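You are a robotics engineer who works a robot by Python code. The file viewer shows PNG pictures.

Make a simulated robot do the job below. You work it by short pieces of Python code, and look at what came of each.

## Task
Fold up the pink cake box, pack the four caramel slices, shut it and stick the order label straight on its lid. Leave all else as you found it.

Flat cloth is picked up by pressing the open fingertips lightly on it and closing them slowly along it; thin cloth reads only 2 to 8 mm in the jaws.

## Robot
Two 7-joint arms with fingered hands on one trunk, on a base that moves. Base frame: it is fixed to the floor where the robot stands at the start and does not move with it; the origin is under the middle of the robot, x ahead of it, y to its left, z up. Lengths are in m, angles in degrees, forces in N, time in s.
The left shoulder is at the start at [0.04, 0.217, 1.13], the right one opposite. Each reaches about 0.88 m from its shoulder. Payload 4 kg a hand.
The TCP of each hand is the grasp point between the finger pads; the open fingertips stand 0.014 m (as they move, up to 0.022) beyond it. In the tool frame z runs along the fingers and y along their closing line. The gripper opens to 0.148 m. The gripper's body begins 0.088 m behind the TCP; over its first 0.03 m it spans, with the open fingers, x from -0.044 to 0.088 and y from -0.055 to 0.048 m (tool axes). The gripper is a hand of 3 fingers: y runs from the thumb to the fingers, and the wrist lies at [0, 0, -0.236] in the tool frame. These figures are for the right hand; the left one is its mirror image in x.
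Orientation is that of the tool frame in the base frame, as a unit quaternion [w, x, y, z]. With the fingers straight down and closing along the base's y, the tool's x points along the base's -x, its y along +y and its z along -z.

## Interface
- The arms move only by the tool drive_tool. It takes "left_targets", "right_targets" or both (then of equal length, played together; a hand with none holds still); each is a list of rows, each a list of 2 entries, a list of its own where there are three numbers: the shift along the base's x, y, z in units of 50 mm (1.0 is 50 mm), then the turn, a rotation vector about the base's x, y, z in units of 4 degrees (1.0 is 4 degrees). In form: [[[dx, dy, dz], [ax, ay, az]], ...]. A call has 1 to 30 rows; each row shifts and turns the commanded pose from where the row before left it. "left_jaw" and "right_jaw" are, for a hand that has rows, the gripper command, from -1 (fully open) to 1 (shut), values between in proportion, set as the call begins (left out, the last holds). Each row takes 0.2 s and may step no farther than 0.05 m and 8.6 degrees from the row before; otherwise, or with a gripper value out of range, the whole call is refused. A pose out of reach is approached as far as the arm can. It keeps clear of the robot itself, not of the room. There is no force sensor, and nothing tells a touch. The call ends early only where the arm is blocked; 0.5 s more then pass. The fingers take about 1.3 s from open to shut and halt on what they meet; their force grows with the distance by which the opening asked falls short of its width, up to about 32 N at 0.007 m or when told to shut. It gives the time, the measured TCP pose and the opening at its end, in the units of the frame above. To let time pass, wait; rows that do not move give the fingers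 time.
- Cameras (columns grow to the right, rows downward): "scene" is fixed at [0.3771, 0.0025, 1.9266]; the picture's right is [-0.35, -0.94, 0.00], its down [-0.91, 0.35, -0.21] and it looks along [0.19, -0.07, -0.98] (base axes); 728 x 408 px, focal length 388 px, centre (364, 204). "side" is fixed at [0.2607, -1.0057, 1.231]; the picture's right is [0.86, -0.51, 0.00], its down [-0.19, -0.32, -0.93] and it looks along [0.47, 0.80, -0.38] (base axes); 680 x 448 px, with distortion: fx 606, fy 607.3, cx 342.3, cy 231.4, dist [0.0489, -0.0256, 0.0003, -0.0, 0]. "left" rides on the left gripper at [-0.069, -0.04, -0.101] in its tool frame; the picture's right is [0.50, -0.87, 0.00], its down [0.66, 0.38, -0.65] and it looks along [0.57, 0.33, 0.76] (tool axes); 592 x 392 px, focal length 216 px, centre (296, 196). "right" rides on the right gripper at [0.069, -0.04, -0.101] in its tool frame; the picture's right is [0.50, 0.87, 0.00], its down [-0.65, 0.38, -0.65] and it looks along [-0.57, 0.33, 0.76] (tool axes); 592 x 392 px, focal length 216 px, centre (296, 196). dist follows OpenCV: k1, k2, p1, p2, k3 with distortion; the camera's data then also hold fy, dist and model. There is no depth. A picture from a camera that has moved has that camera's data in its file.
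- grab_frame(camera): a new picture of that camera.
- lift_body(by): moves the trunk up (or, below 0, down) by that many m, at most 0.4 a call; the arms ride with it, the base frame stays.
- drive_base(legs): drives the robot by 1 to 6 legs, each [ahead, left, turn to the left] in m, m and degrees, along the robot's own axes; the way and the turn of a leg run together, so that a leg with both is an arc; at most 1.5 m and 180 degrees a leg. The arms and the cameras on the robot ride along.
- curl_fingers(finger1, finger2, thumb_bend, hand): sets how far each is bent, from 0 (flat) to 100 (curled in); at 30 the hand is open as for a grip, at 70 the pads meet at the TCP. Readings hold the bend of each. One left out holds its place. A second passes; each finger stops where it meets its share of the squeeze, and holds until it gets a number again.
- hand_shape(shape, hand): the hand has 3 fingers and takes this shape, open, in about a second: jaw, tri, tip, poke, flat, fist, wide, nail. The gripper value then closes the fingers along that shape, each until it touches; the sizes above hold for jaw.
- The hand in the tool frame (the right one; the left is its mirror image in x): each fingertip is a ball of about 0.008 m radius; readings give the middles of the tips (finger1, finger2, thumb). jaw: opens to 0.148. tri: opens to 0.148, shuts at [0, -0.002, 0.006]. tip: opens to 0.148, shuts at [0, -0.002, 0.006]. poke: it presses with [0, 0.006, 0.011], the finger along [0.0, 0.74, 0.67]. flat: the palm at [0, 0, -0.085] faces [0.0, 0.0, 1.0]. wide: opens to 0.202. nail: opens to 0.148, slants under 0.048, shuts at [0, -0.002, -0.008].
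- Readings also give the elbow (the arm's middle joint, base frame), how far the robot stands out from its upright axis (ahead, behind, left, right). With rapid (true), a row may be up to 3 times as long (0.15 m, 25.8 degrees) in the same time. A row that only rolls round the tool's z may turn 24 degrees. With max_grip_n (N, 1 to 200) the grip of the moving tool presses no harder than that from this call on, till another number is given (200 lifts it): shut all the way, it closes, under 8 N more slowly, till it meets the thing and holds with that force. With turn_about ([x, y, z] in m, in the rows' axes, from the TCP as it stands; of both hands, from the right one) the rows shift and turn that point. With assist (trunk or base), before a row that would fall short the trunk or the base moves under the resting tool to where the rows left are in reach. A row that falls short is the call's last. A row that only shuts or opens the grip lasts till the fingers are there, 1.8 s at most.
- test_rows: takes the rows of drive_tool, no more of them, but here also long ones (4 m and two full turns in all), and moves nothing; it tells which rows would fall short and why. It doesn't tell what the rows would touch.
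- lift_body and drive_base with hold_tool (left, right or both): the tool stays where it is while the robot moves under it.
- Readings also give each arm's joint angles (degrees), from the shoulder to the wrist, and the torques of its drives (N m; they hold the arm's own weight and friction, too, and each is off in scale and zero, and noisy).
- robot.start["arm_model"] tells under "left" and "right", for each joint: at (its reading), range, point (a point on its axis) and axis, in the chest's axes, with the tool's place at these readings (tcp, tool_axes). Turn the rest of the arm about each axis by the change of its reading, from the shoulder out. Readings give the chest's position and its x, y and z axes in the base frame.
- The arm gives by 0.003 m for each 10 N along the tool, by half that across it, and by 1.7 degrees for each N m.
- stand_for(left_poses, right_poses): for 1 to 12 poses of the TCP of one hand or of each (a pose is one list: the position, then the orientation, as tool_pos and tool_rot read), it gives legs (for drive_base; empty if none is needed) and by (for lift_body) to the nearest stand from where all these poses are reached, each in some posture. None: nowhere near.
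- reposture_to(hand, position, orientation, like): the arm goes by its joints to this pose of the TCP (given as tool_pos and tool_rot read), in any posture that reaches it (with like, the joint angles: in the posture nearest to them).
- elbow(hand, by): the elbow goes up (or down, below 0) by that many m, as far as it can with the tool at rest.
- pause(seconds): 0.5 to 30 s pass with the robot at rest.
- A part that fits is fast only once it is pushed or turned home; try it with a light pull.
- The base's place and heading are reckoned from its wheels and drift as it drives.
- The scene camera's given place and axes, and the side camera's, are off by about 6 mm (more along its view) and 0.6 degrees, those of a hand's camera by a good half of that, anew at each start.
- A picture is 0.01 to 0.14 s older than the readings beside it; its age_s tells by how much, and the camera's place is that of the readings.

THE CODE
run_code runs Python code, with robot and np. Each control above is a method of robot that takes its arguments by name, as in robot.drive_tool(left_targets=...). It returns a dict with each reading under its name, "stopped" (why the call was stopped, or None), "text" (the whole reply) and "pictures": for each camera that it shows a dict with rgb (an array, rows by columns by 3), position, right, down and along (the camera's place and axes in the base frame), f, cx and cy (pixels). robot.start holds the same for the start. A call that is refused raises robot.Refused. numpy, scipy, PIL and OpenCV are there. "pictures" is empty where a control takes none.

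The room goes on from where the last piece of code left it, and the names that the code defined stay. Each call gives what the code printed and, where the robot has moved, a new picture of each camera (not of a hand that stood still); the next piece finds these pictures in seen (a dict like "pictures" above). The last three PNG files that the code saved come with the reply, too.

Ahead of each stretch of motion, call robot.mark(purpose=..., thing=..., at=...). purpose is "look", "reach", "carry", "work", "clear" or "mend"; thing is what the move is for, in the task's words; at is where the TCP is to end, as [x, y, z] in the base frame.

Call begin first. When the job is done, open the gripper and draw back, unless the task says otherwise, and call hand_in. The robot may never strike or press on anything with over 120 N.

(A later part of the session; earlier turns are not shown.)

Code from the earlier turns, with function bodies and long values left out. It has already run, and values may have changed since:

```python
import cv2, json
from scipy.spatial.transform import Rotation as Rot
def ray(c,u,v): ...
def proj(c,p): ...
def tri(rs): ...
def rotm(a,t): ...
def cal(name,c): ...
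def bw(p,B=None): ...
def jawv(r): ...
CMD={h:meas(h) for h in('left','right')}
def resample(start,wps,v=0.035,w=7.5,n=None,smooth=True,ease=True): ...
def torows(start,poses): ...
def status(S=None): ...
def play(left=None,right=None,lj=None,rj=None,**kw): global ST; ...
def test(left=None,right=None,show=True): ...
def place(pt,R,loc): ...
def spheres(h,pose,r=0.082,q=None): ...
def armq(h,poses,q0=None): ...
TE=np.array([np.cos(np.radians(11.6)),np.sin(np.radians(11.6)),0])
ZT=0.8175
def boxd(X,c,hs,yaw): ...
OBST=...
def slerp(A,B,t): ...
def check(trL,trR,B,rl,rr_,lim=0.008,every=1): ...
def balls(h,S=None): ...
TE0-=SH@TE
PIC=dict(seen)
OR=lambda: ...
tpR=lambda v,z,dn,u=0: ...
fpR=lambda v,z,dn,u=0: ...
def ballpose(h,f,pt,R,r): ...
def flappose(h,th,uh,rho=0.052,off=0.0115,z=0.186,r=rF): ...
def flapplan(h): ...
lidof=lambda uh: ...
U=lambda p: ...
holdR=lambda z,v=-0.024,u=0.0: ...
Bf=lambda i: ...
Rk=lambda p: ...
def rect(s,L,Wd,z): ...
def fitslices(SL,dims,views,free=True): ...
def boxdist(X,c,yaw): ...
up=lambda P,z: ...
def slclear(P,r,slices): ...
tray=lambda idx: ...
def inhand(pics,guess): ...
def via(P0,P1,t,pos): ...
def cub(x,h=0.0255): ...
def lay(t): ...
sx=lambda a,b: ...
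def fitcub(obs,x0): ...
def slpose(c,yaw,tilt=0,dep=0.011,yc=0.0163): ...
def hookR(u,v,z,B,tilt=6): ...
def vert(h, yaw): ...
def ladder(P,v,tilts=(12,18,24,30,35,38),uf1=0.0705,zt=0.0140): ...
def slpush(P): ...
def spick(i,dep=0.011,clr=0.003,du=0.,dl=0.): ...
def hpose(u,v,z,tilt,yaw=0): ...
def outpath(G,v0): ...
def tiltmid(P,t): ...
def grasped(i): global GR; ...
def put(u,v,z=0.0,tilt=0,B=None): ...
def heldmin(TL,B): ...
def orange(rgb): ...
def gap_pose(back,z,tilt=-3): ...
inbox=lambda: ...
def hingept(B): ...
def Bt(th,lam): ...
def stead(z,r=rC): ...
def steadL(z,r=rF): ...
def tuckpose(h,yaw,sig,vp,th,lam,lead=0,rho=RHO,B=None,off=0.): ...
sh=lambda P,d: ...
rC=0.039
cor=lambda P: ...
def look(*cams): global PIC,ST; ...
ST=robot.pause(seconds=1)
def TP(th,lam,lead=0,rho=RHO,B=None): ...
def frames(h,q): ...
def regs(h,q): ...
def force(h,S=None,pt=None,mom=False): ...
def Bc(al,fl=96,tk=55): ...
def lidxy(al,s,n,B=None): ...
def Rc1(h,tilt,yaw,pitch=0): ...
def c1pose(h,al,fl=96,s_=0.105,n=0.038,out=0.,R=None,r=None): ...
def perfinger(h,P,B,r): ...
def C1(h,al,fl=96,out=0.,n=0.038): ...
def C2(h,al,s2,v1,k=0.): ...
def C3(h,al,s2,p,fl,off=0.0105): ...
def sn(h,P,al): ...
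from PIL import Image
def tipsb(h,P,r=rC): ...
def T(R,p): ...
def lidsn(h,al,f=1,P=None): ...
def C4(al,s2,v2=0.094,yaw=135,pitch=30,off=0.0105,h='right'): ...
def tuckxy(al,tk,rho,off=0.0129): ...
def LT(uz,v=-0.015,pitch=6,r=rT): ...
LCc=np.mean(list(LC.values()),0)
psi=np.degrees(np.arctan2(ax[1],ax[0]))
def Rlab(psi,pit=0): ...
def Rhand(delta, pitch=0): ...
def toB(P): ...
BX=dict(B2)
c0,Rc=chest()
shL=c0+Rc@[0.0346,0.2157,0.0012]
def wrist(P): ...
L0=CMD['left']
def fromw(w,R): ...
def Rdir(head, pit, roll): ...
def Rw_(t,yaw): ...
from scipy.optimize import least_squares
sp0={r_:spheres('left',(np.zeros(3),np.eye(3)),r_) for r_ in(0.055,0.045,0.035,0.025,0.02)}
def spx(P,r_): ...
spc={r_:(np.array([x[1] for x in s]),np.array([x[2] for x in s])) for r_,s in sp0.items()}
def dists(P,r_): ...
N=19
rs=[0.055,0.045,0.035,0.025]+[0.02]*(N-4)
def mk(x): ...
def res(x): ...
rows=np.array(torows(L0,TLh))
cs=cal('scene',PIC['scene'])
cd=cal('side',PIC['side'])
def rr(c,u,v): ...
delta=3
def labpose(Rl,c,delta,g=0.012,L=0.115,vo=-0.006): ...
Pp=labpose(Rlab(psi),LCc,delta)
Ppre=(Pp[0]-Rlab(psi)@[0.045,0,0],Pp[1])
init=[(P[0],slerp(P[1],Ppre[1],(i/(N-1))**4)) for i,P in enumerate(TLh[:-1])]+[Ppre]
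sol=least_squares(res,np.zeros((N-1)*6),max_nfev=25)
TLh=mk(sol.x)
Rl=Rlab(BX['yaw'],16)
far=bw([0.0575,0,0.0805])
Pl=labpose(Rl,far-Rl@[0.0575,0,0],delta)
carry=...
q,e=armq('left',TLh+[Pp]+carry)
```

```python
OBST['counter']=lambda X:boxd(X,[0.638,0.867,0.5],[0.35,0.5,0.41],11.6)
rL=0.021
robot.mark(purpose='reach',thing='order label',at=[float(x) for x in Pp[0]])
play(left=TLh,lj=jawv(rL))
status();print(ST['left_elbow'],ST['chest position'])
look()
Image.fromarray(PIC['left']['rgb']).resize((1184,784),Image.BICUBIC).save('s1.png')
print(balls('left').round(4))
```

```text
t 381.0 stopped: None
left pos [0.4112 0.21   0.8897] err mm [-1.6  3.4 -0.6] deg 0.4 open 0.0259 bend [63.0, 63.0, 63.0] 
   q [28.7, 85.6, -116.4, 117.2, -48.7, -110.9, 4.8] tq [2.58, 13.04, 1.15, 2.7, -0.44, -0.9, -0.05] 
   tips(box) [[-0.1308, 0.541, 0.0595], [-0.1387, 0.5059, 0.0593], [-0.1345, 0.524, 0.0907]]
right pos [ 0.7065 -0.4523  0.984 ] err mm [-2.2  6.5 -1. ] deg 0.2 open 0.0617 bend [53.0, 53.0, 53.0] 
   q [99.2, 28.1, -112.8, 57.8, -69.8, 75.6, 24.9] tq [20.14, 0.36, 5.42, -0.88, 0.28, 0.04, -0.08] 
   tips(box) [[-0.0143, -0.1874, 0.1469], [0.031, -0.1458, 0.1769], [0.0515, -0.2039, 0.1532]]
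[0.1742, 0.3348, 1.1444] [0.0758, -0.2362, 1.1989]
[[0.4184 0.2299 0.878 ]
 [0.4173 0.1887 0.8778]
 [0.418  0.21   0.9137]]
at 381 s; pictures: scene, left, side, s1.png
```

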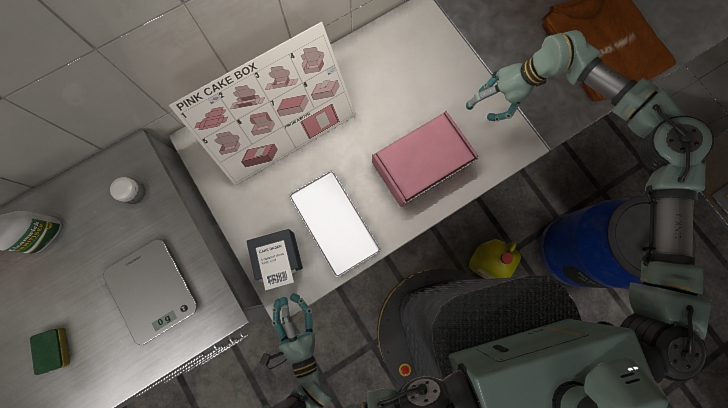

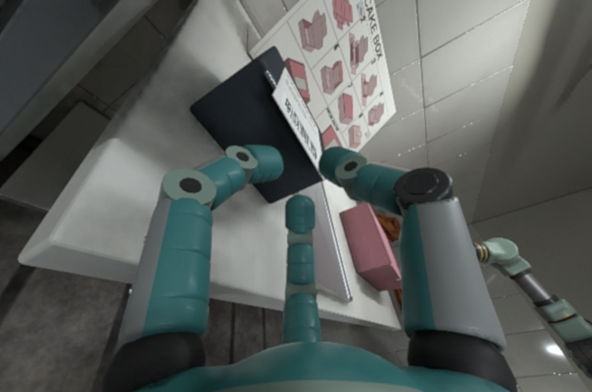

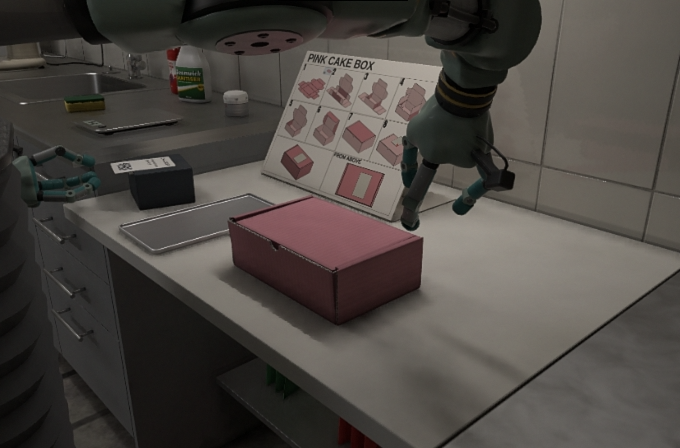

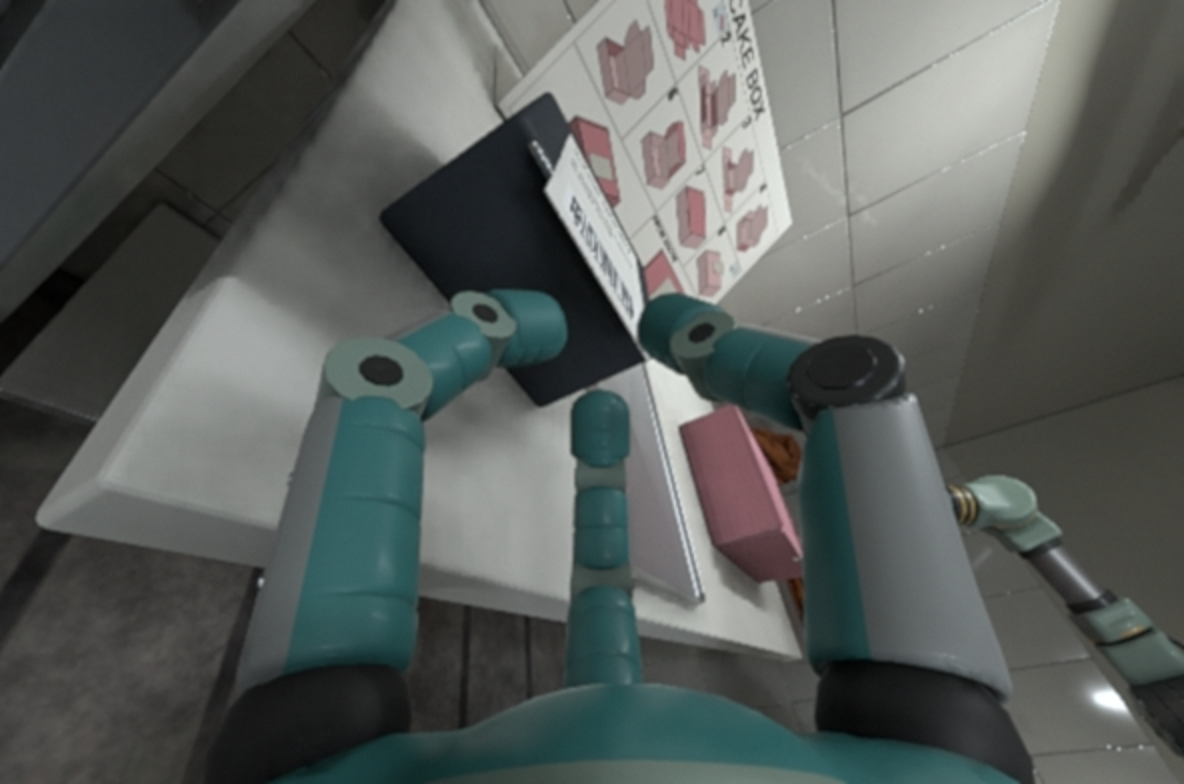

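```python
LL,LW=0.115,0.077
def labM(p): return Rlab(p[3],p[4])@rotm([1,0,0],np.radians(p[5])),np.array(p[:3])
def labpts(p,n=25):
    R,c=labM(p);cs_=np.array([[-LL/2,LW/2,0],[-LL/2,-LW/2,0],[LL/2,-LW/2,0],[LL/2,LW/2,0]])
    t=np.linspace(0,1,n)[:,None];return np.concatenate([a+(b-a)*t for a,b in zip(cs_,np.roll(cs_,-1,0))])@R.T+c
def show(name,pic,pts,box,s,gain=1.3,fn='s1.png',pts2=None):
    c=cal(name,pic);im=Image.fromarray(np.clip(pic['rgb']*gain,0,255).astype(np.uint8)).crop(box);im=np.array(im.resize((im.width*s,im.height*s),Image.BICUBIC))
    for P_,col in((pts,(255,0,0)),(pts2,(0,255,0))):
        if P_ is None: continue
        for u,v in (proj(c,P_)-box[:2])*s:
            if np.isfinite(u) and abs(u)<1e4 and abs(v)<1e4: cv2.circle(im,(int(round(u-.5)),int(round(v-.5))),1,col,-1)
    Image.fromarray(im).save(fn)
lp=[*LCc,-5.0,0,0]
show('left',PIC['left'],labpts(lp),(230,40,370,200),7,1.3,'s1.png')
show('side',PIC['side'],labpts(lp),(10,130,200,220),7,1.8,'s2.png',balls('left'))
show('scene',PIC['scene'],labpts(lp),(235,225,325,330),10,1.1,'s3.png',balls('left'))
```

```text
at 381 s; pictures: s1.png, s2.png, s3.png
```

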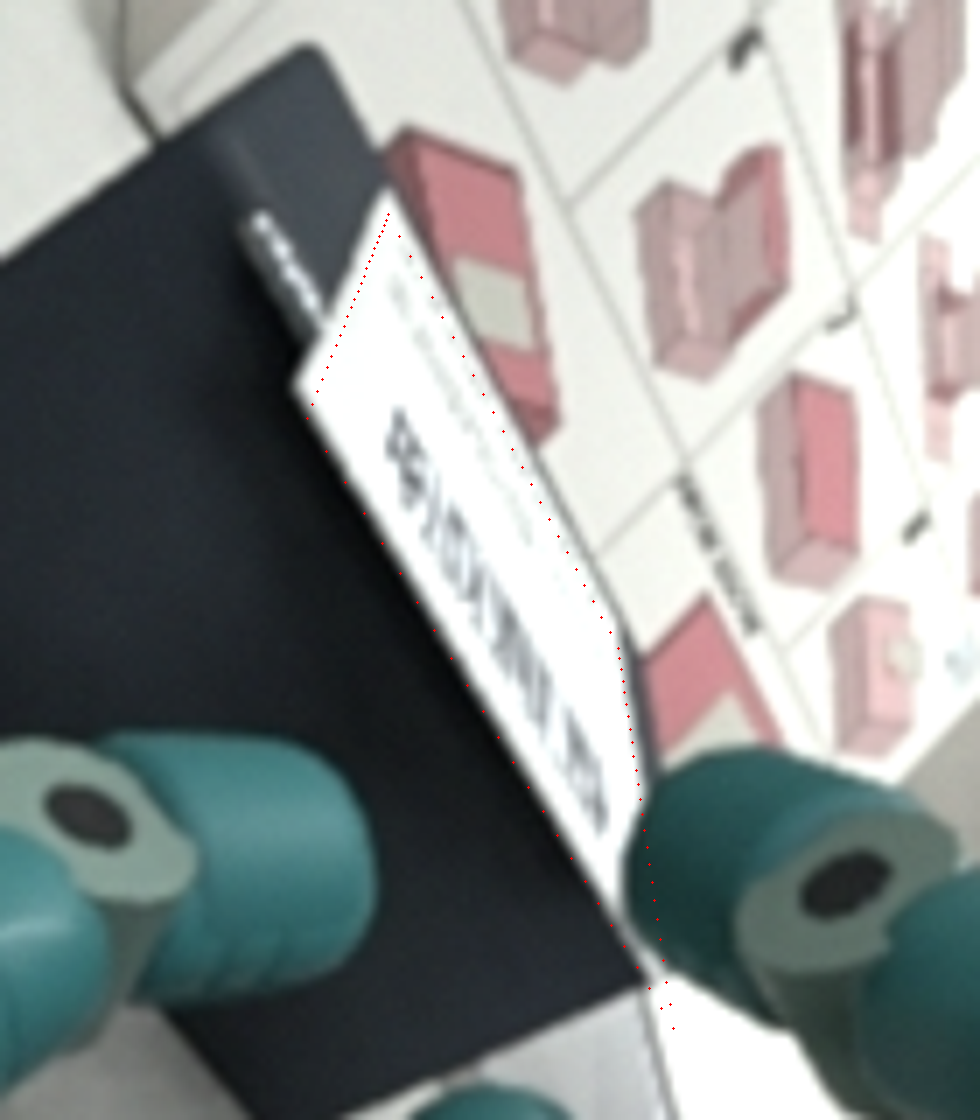

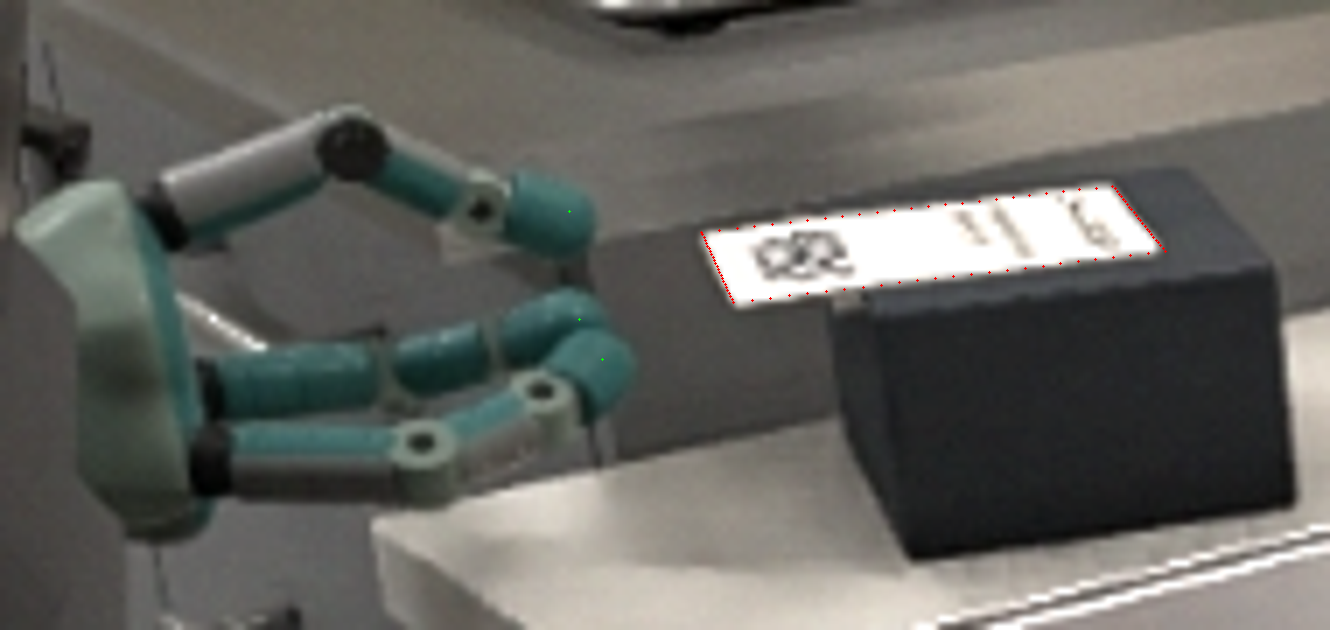

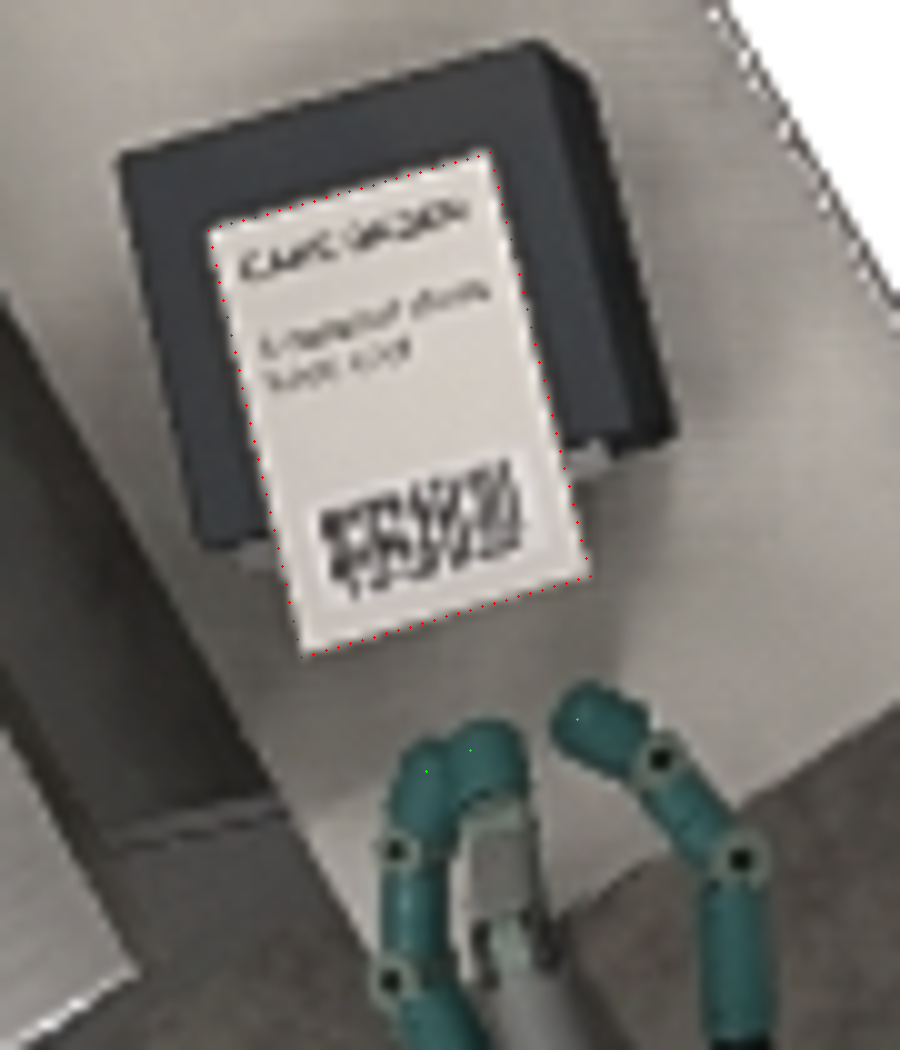

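```python
P0l=CMD['left'];dirL=Rlab(psi)@[1,0,0]
TLi=[(P0l[0]+d*dirL+[0,0,z],P0l[1]) for d,z in((0.016,0.001),(0.034,0.002),(0.044,0.002),(0.0475,0.002))]
robot.mark(purpose='reach',thing='order label',at=[float(x) for x in TLi[-1][0]])
play(left=TLi)
look('left','side','scene');PICa=dict(PIC)
show('left',PIC['left'],labpts(lp),(220,60,400,260),5,1.3,'s1.png')
show('side',PIC['side'],labpts(lp),(40,130,200,220),8,1.8,'s2.png',balls('left'))
show('scene',PIC['scene'],labpts(lp),(235,225,325,330),9,1.1,'s3.png',balls('left'))
print(balls('left').round(4))
```

```text
[[0.4648 0.2248 0.8819]
 [0.4637 0.1836 0.8817]
 [0.4644 0.2049 0.9176]]
at 383 s; pictures: scene, left, side, s1.png, s2.png, s3.png
```

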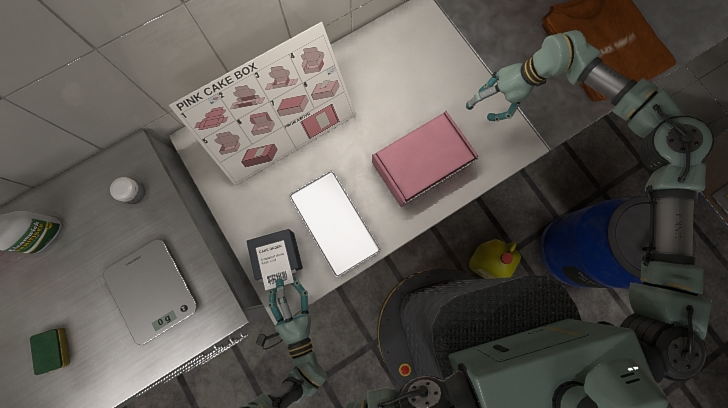

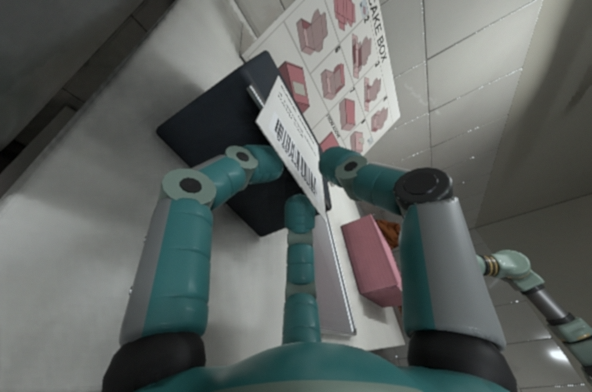

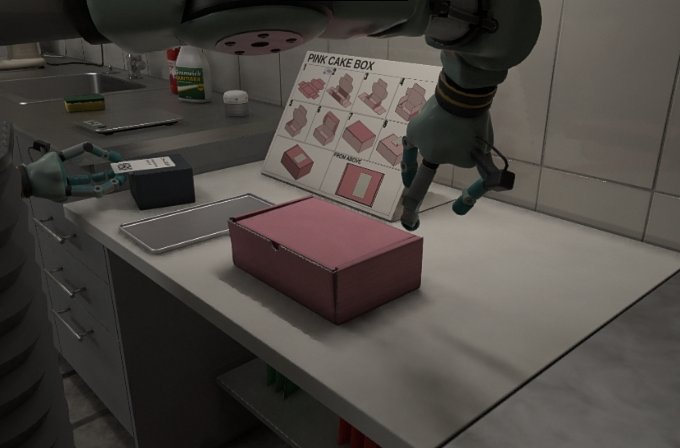

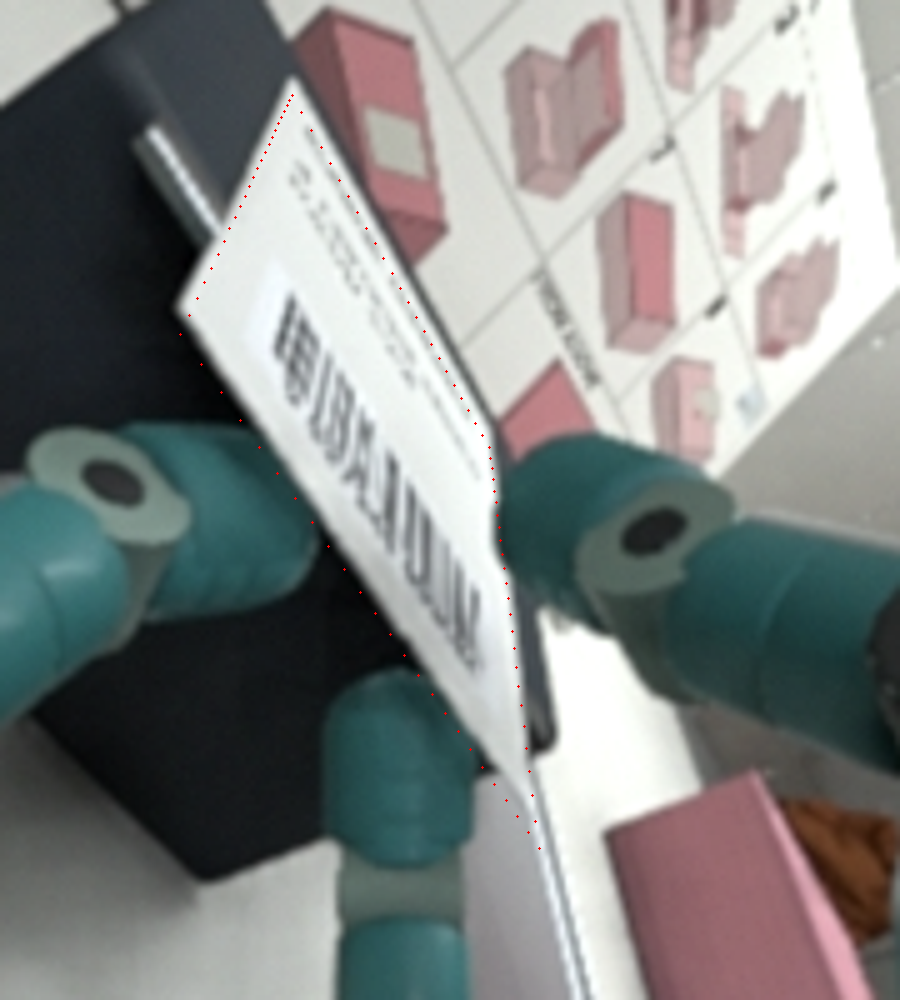

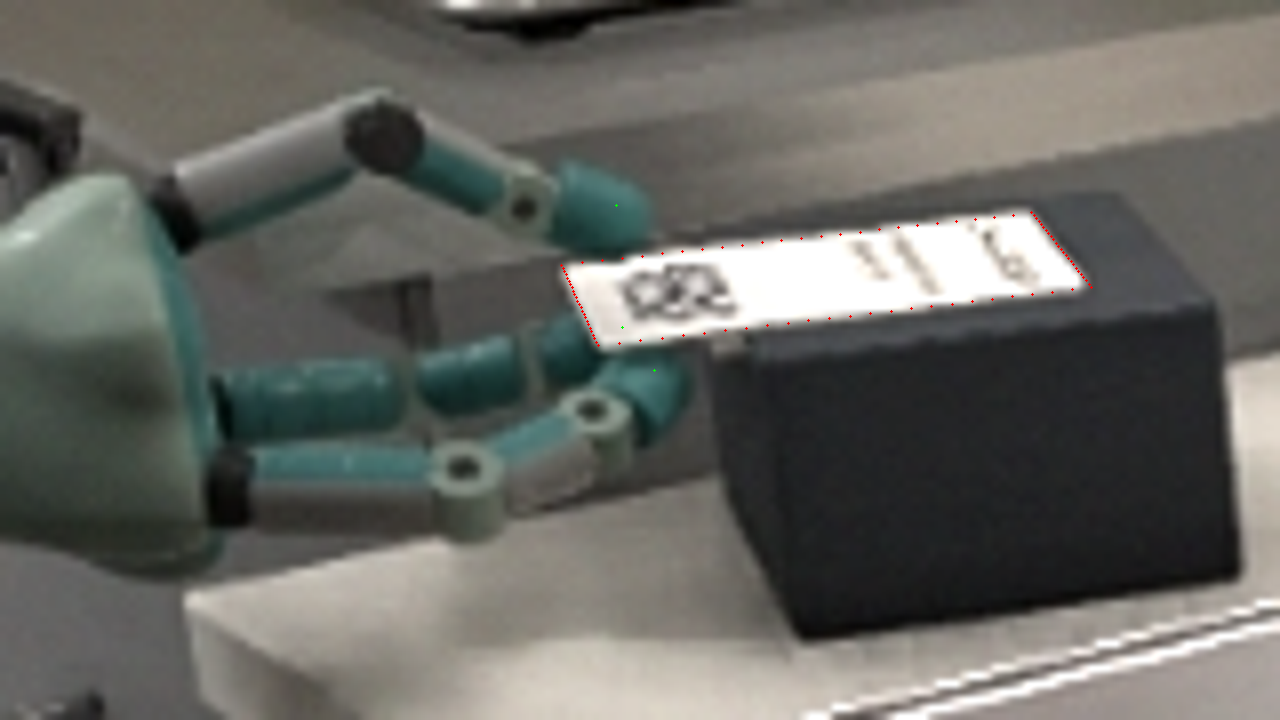

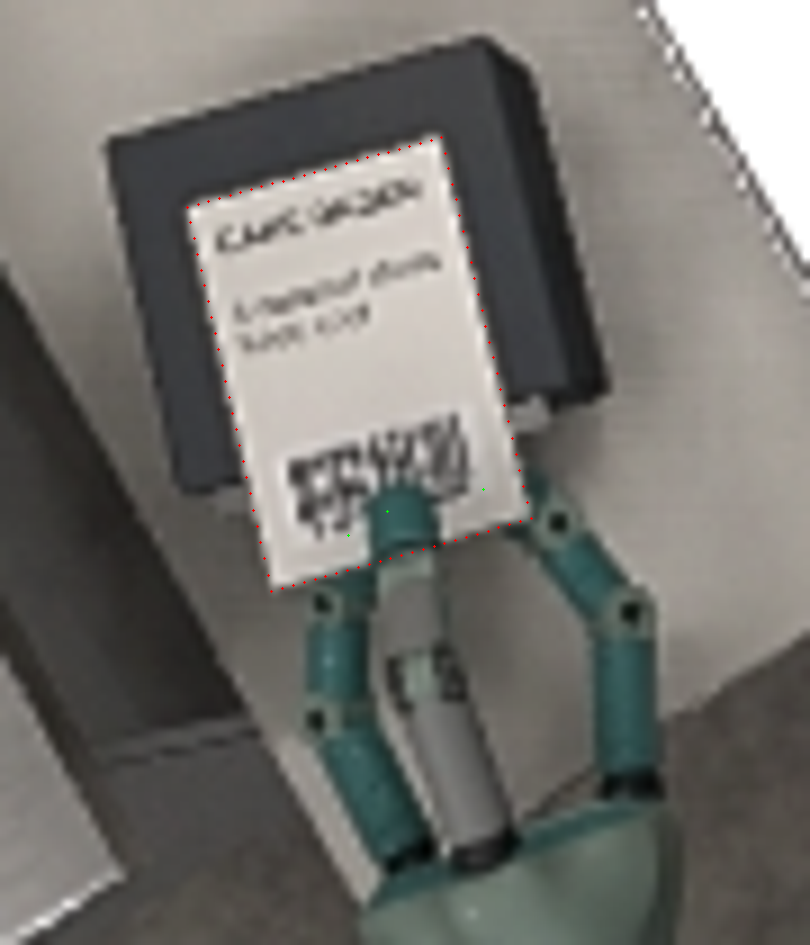

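```python
play(left=[CMD['left']],lj=1,max_grip_n=15)
status()
look('left','side','scene')
show('left',PIC['left'],labpts(lp),(220,60,400,260),5,1.3,'s1.png')
show('side',PIC['side'],labpts(lp),(40,130,200,220),8,1.8,'s2.png',balls('left'))
print(balls('left').round(4),ST['left_fingertips'])
```

```text
t 384.2 stopped: None
left pos [0.4579 0.2051 0.8937] err mm [-2.2  2.5  1.4] deg 0.4 open 0.0003 bend [70.0, 71.0, 70.0] 
   q [33.3, 85.1, -112.2, 116.6, -49.1, -100.5, -0.9] tq [3.73, 12.23, 2.11, 3.19, -0.68, -0.87, -0.09] 
   tips(box) [[-0.0875, 0.5172, 0.07], [-0.0914, 0.5055, 0.0705], [-0.0893, 0.51, 0.0813]]
right pos [ 0.7067 -0.4522  0.9838] err mm [-2.   6.6 -1.2] deg 0.1 open 0.0617 bend [53.0, 53.0, 53.0] 
   q [99.2, 28.1, -112.8, 57.8, -69.8, 75.6, 24.9] tq [20.43, 0.52, 5.22, -1.02, 0.21, -0.04, -0.01] 
   tips(box) [[-0.0141, -0.1873, 0.1467], [0.0313, -0.1458, 0.1767], [0.0517, -0.2039, 0.1529]]
[[0.4655 0.2151 0.8886]
 [0.4637 0.1976 0.8889]
 [0.4649 0.205  0.9043]] [[-0.0075, 0.0038, 0.0062], [0.0048, 0.0032, 0.005], [-0.0001, -0.0076, 0.0061]]
at 384 s; pictures: scene, left, side, s1.png, s2.png
```

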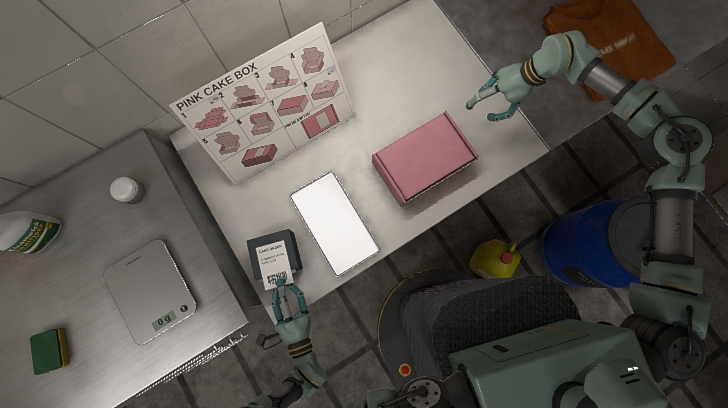

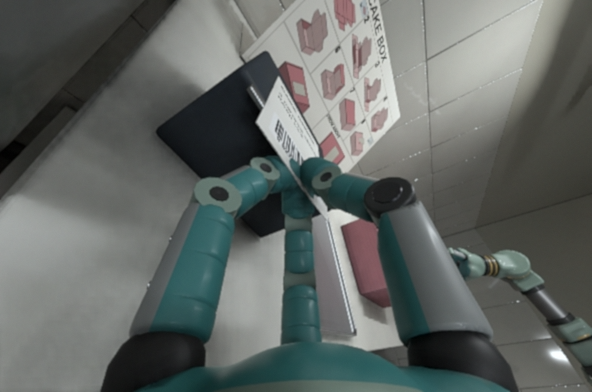

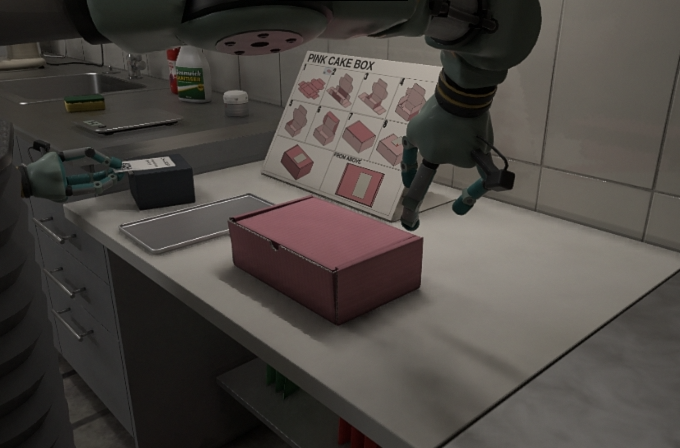

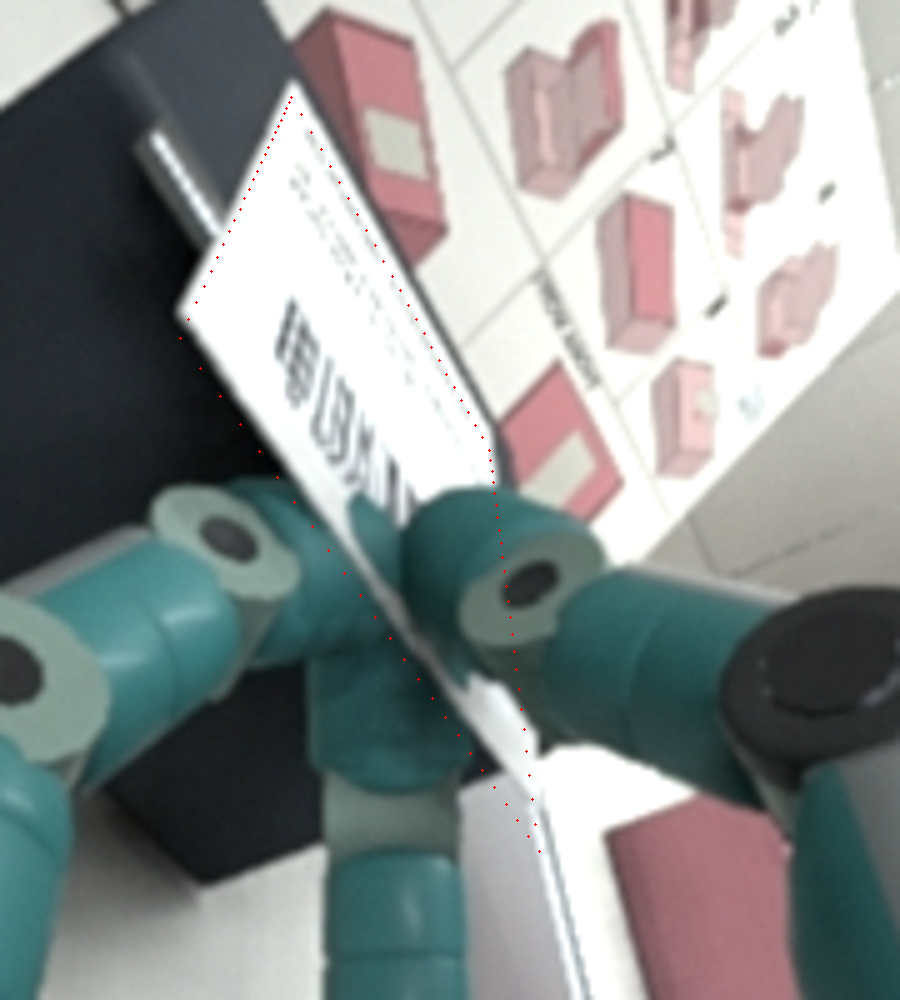

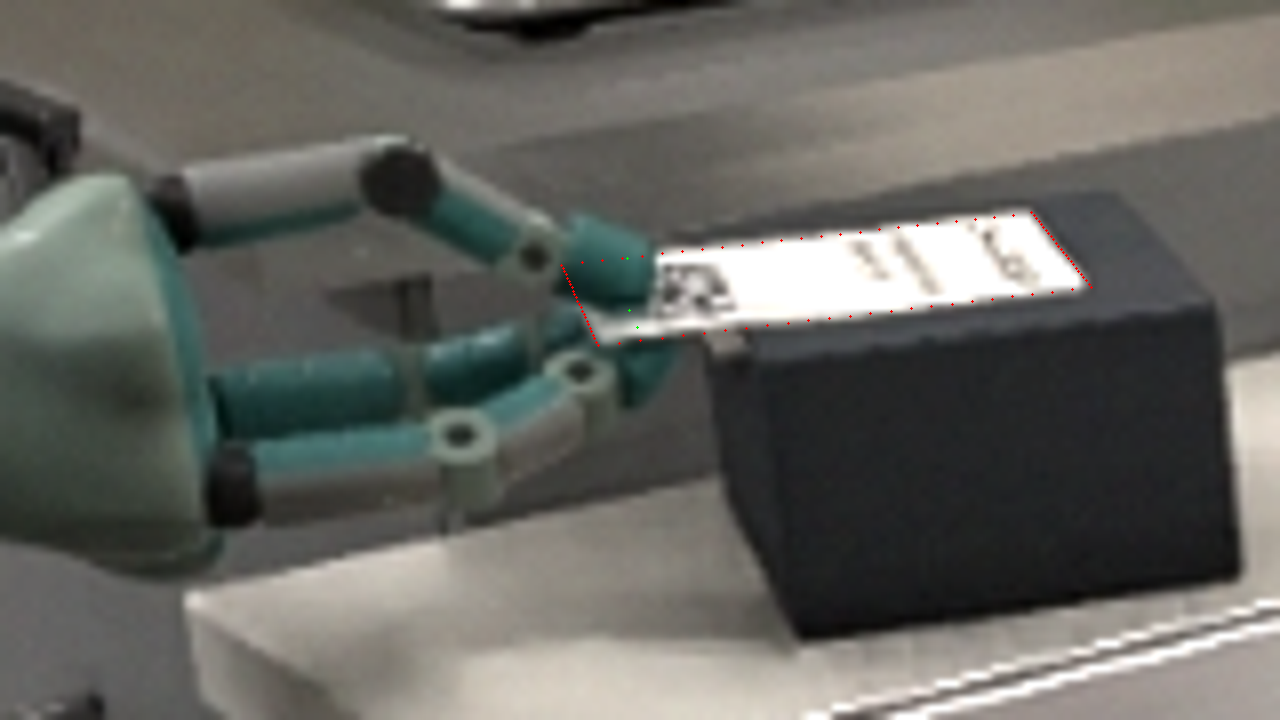

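```python
Pg=CMD['left']
TLj=[(Pg[0]-d*dirL+[0,0,z],Pg[1]) for d,z in((0.001,0.004),(0.002,0.010),(0.003,0.015))]
robot.mark(purpose='carry',thing='order label',at=[float(x) for x in Pl[0]])
play(left=TLj)
status()
look('left','side','scene')
show('left',PIC['left'],None,(200,40,400,260),5,1.1,'s1.png')
show('side',PIC['side'],labpts(lp),(40,120,200,220),8,1.8,'s2.png',balls('left'))
show('scene',PIC['scene'],labpts(lp),(235,225,325,330),9,1.1,'s3.png',balls('left'))
print(force('left')[0])
```

```text
t 385.4 stopped: None
left pos [0.4553 0.2051 0.9066] err mm [-1.9  2.3 -0.7] deg 0.4 open 0.0003 bend [70.0, 71.0, 70.0] 
   q [33.7, 87.4, -111.8, 119.2, -50.1, -99.1, -2.2] tq [3.66, 12.76, 2.32, 2.77, -0.39, -1.14, 0.0] 
   tips(box) [[-0.0914, 0.5174, 0.0826], [-0.0945, 0.5074, 0.0835], [-0.0919, 0.5105, 0.0942]]
right pos [ 0.7066 -0.4522  0.9839] err mm [-2.1  6.6 -1.1] deg 0.3 open 0.0617 bend [53.0, 53.0, 53.0] 
   q [99.2, 28.1, -112.8, 57.8, -69.8, 75.6, 24.9] tq [20.32, -0.27, 5.51, -0.78, 0.17, -0.01, -0.08] 
   tips(box) [[-0.0142, -0.1874, 0.1468], [0.0311, -0.1457, 0.1767], [0.0516, -0.2038, 0.153]]
[10.83 -0.47  2.7 ]
at 385 s; pictures: scene, left, side, s1.png, s2.png, s3.png
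```

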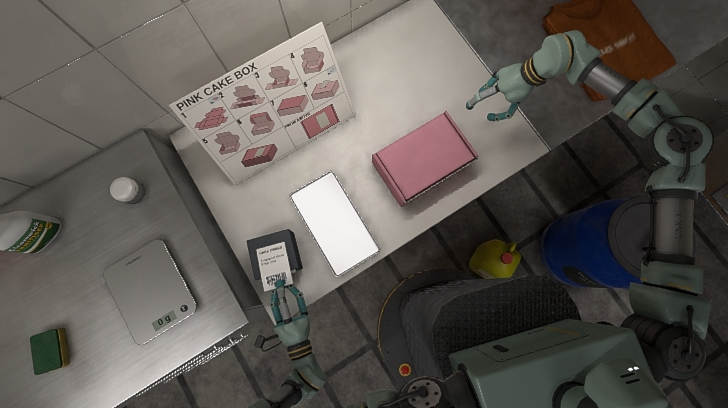

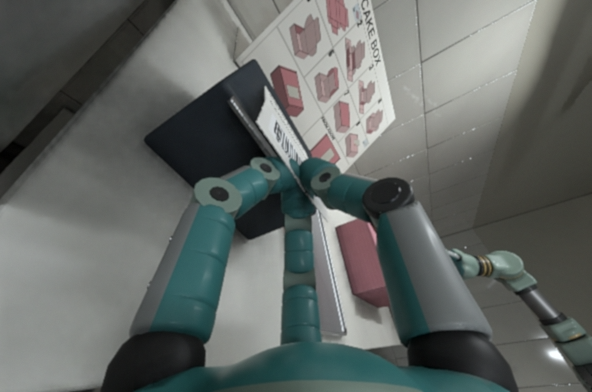

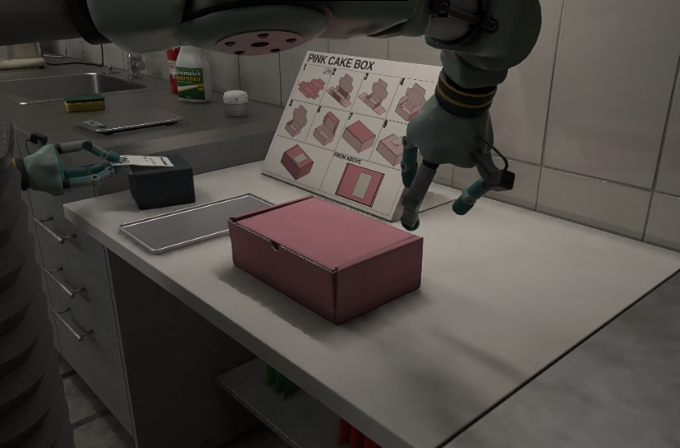

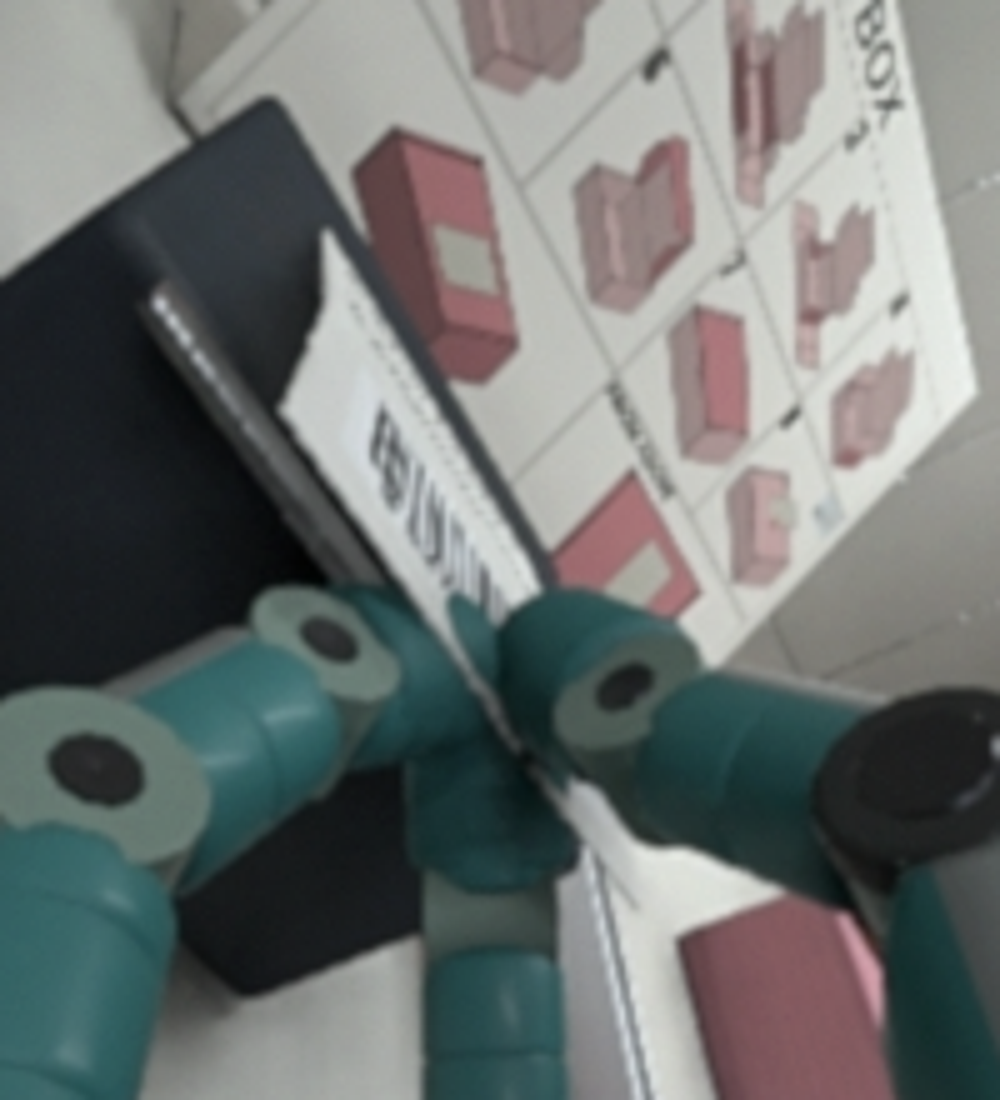

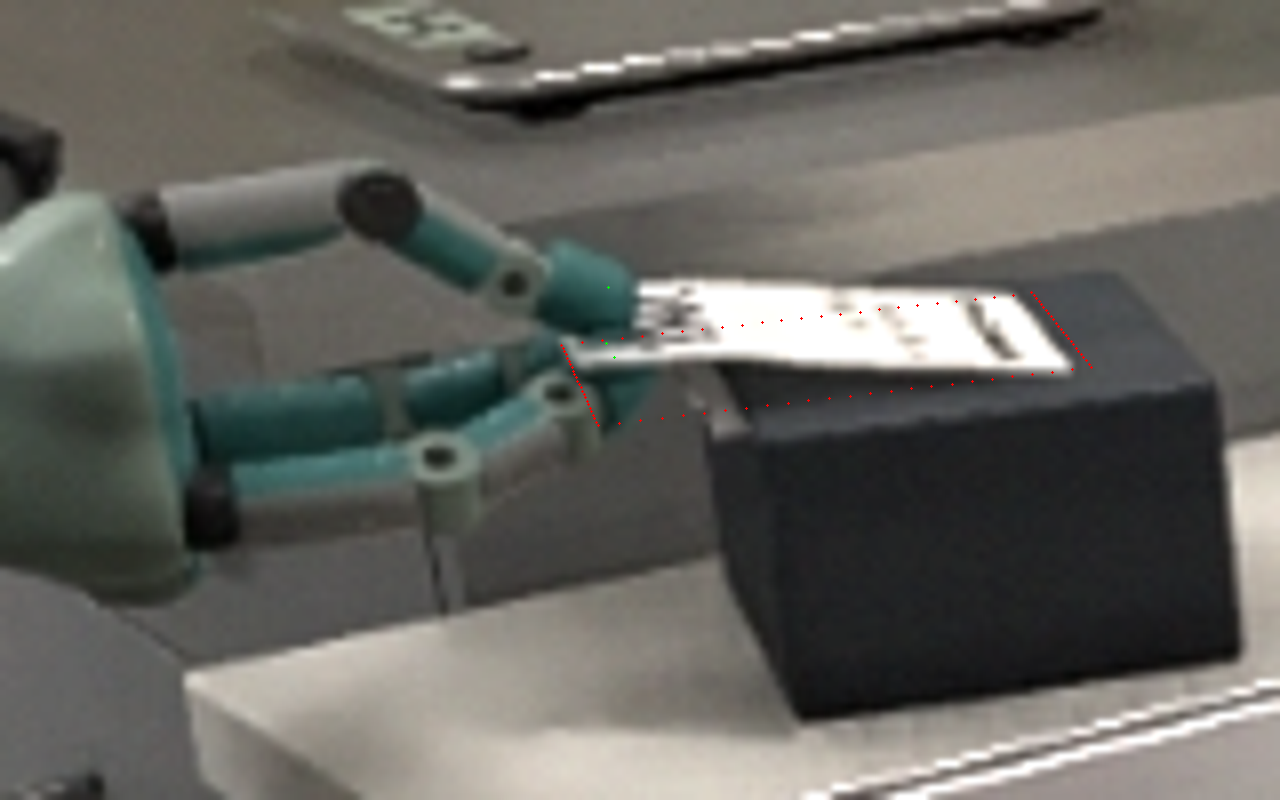

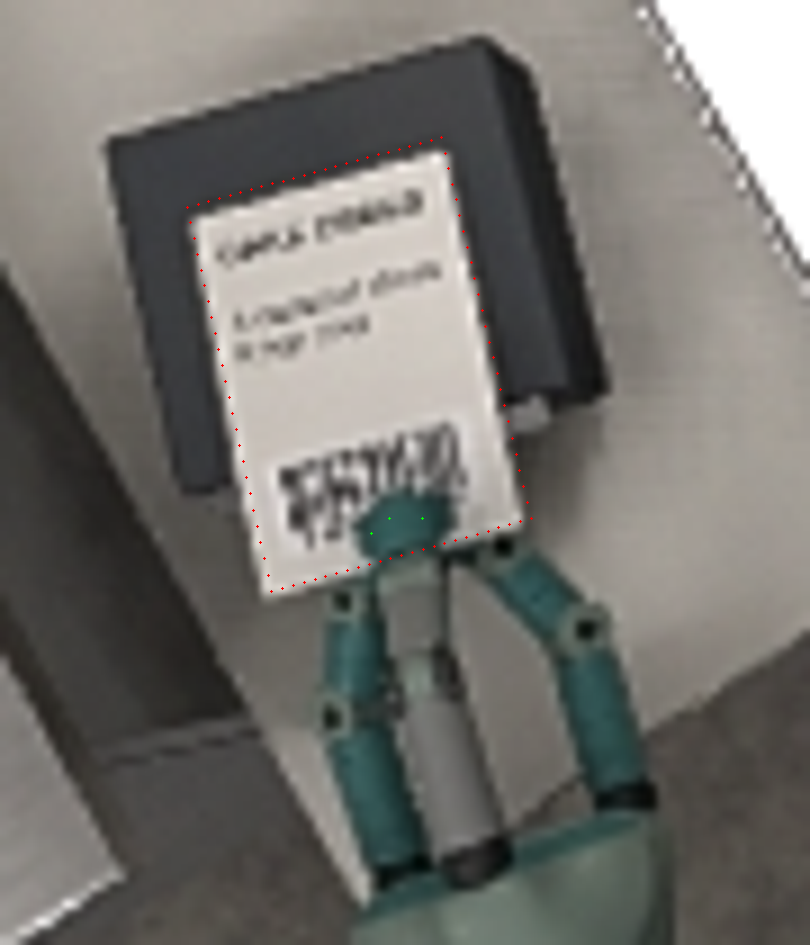

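```python
TLk=[(Pg[0]-d*dirL+[0,y,z],Pg[1]) for d,y,z in((0.004,0,0.025),(0.005,-0.001,0.042),(0.004,-0.005,0.058),(0.002,-0.012,0.066))]
play(left=TLk)
status()
look('left','side','scene')
show('left',PIC['left'],None,(180,40,400,260),4,1.1,'s1.png')
show('side',PIC['side'],None,(40,100,210,220),7,1.8,'s2.png',balls('left'))
show('scene',PIC['scene'],None,(230,225,325,330),9,1.1,'s3.png',balls('left'))
```

```text
t 386.7 stopped: None
left pos [0.4551 0.192  0.9582] err mm [-3.1  1.3 -0.1] deg 0.2 open 0.0003 bend [70.0, 71.0, 70.0] 
   q [35.2, 94.4, -108.5, 129.6, -51.0, -92.9, -9.6] tq [2.64, 12.54, 2.48, 2.57, -0.57, -1.01, -0.04] 
   tips(box) [[-0.0942, 0.5046, 0.1342], [-0.0973, 0.4945, 0.1351], [-0.0946, 0.4977, 0.1458]]
right pos [ 0.7065 -0.4524  0.9839] err mm [-2.2  6.4 -1.1] deg 0.3 open 0.0617 bend [53.0, 53.0, 53.0] 
   q [99.2, 28.1, -112.8, 57.8, -69.8, 75.6, 24.9] tq [19.88, -0.23, 5.52, -0.82, 0.24, -0.01, -0.04] 
   tips(box) [[-0.0143, -0.1876, 0.1468], [0.031, -0.1459, 0.1767], [0.0515, -0.204, 0.153]]
at 387 s; pictures: scene, left, side, s1.png, s2.png, s3.png
```

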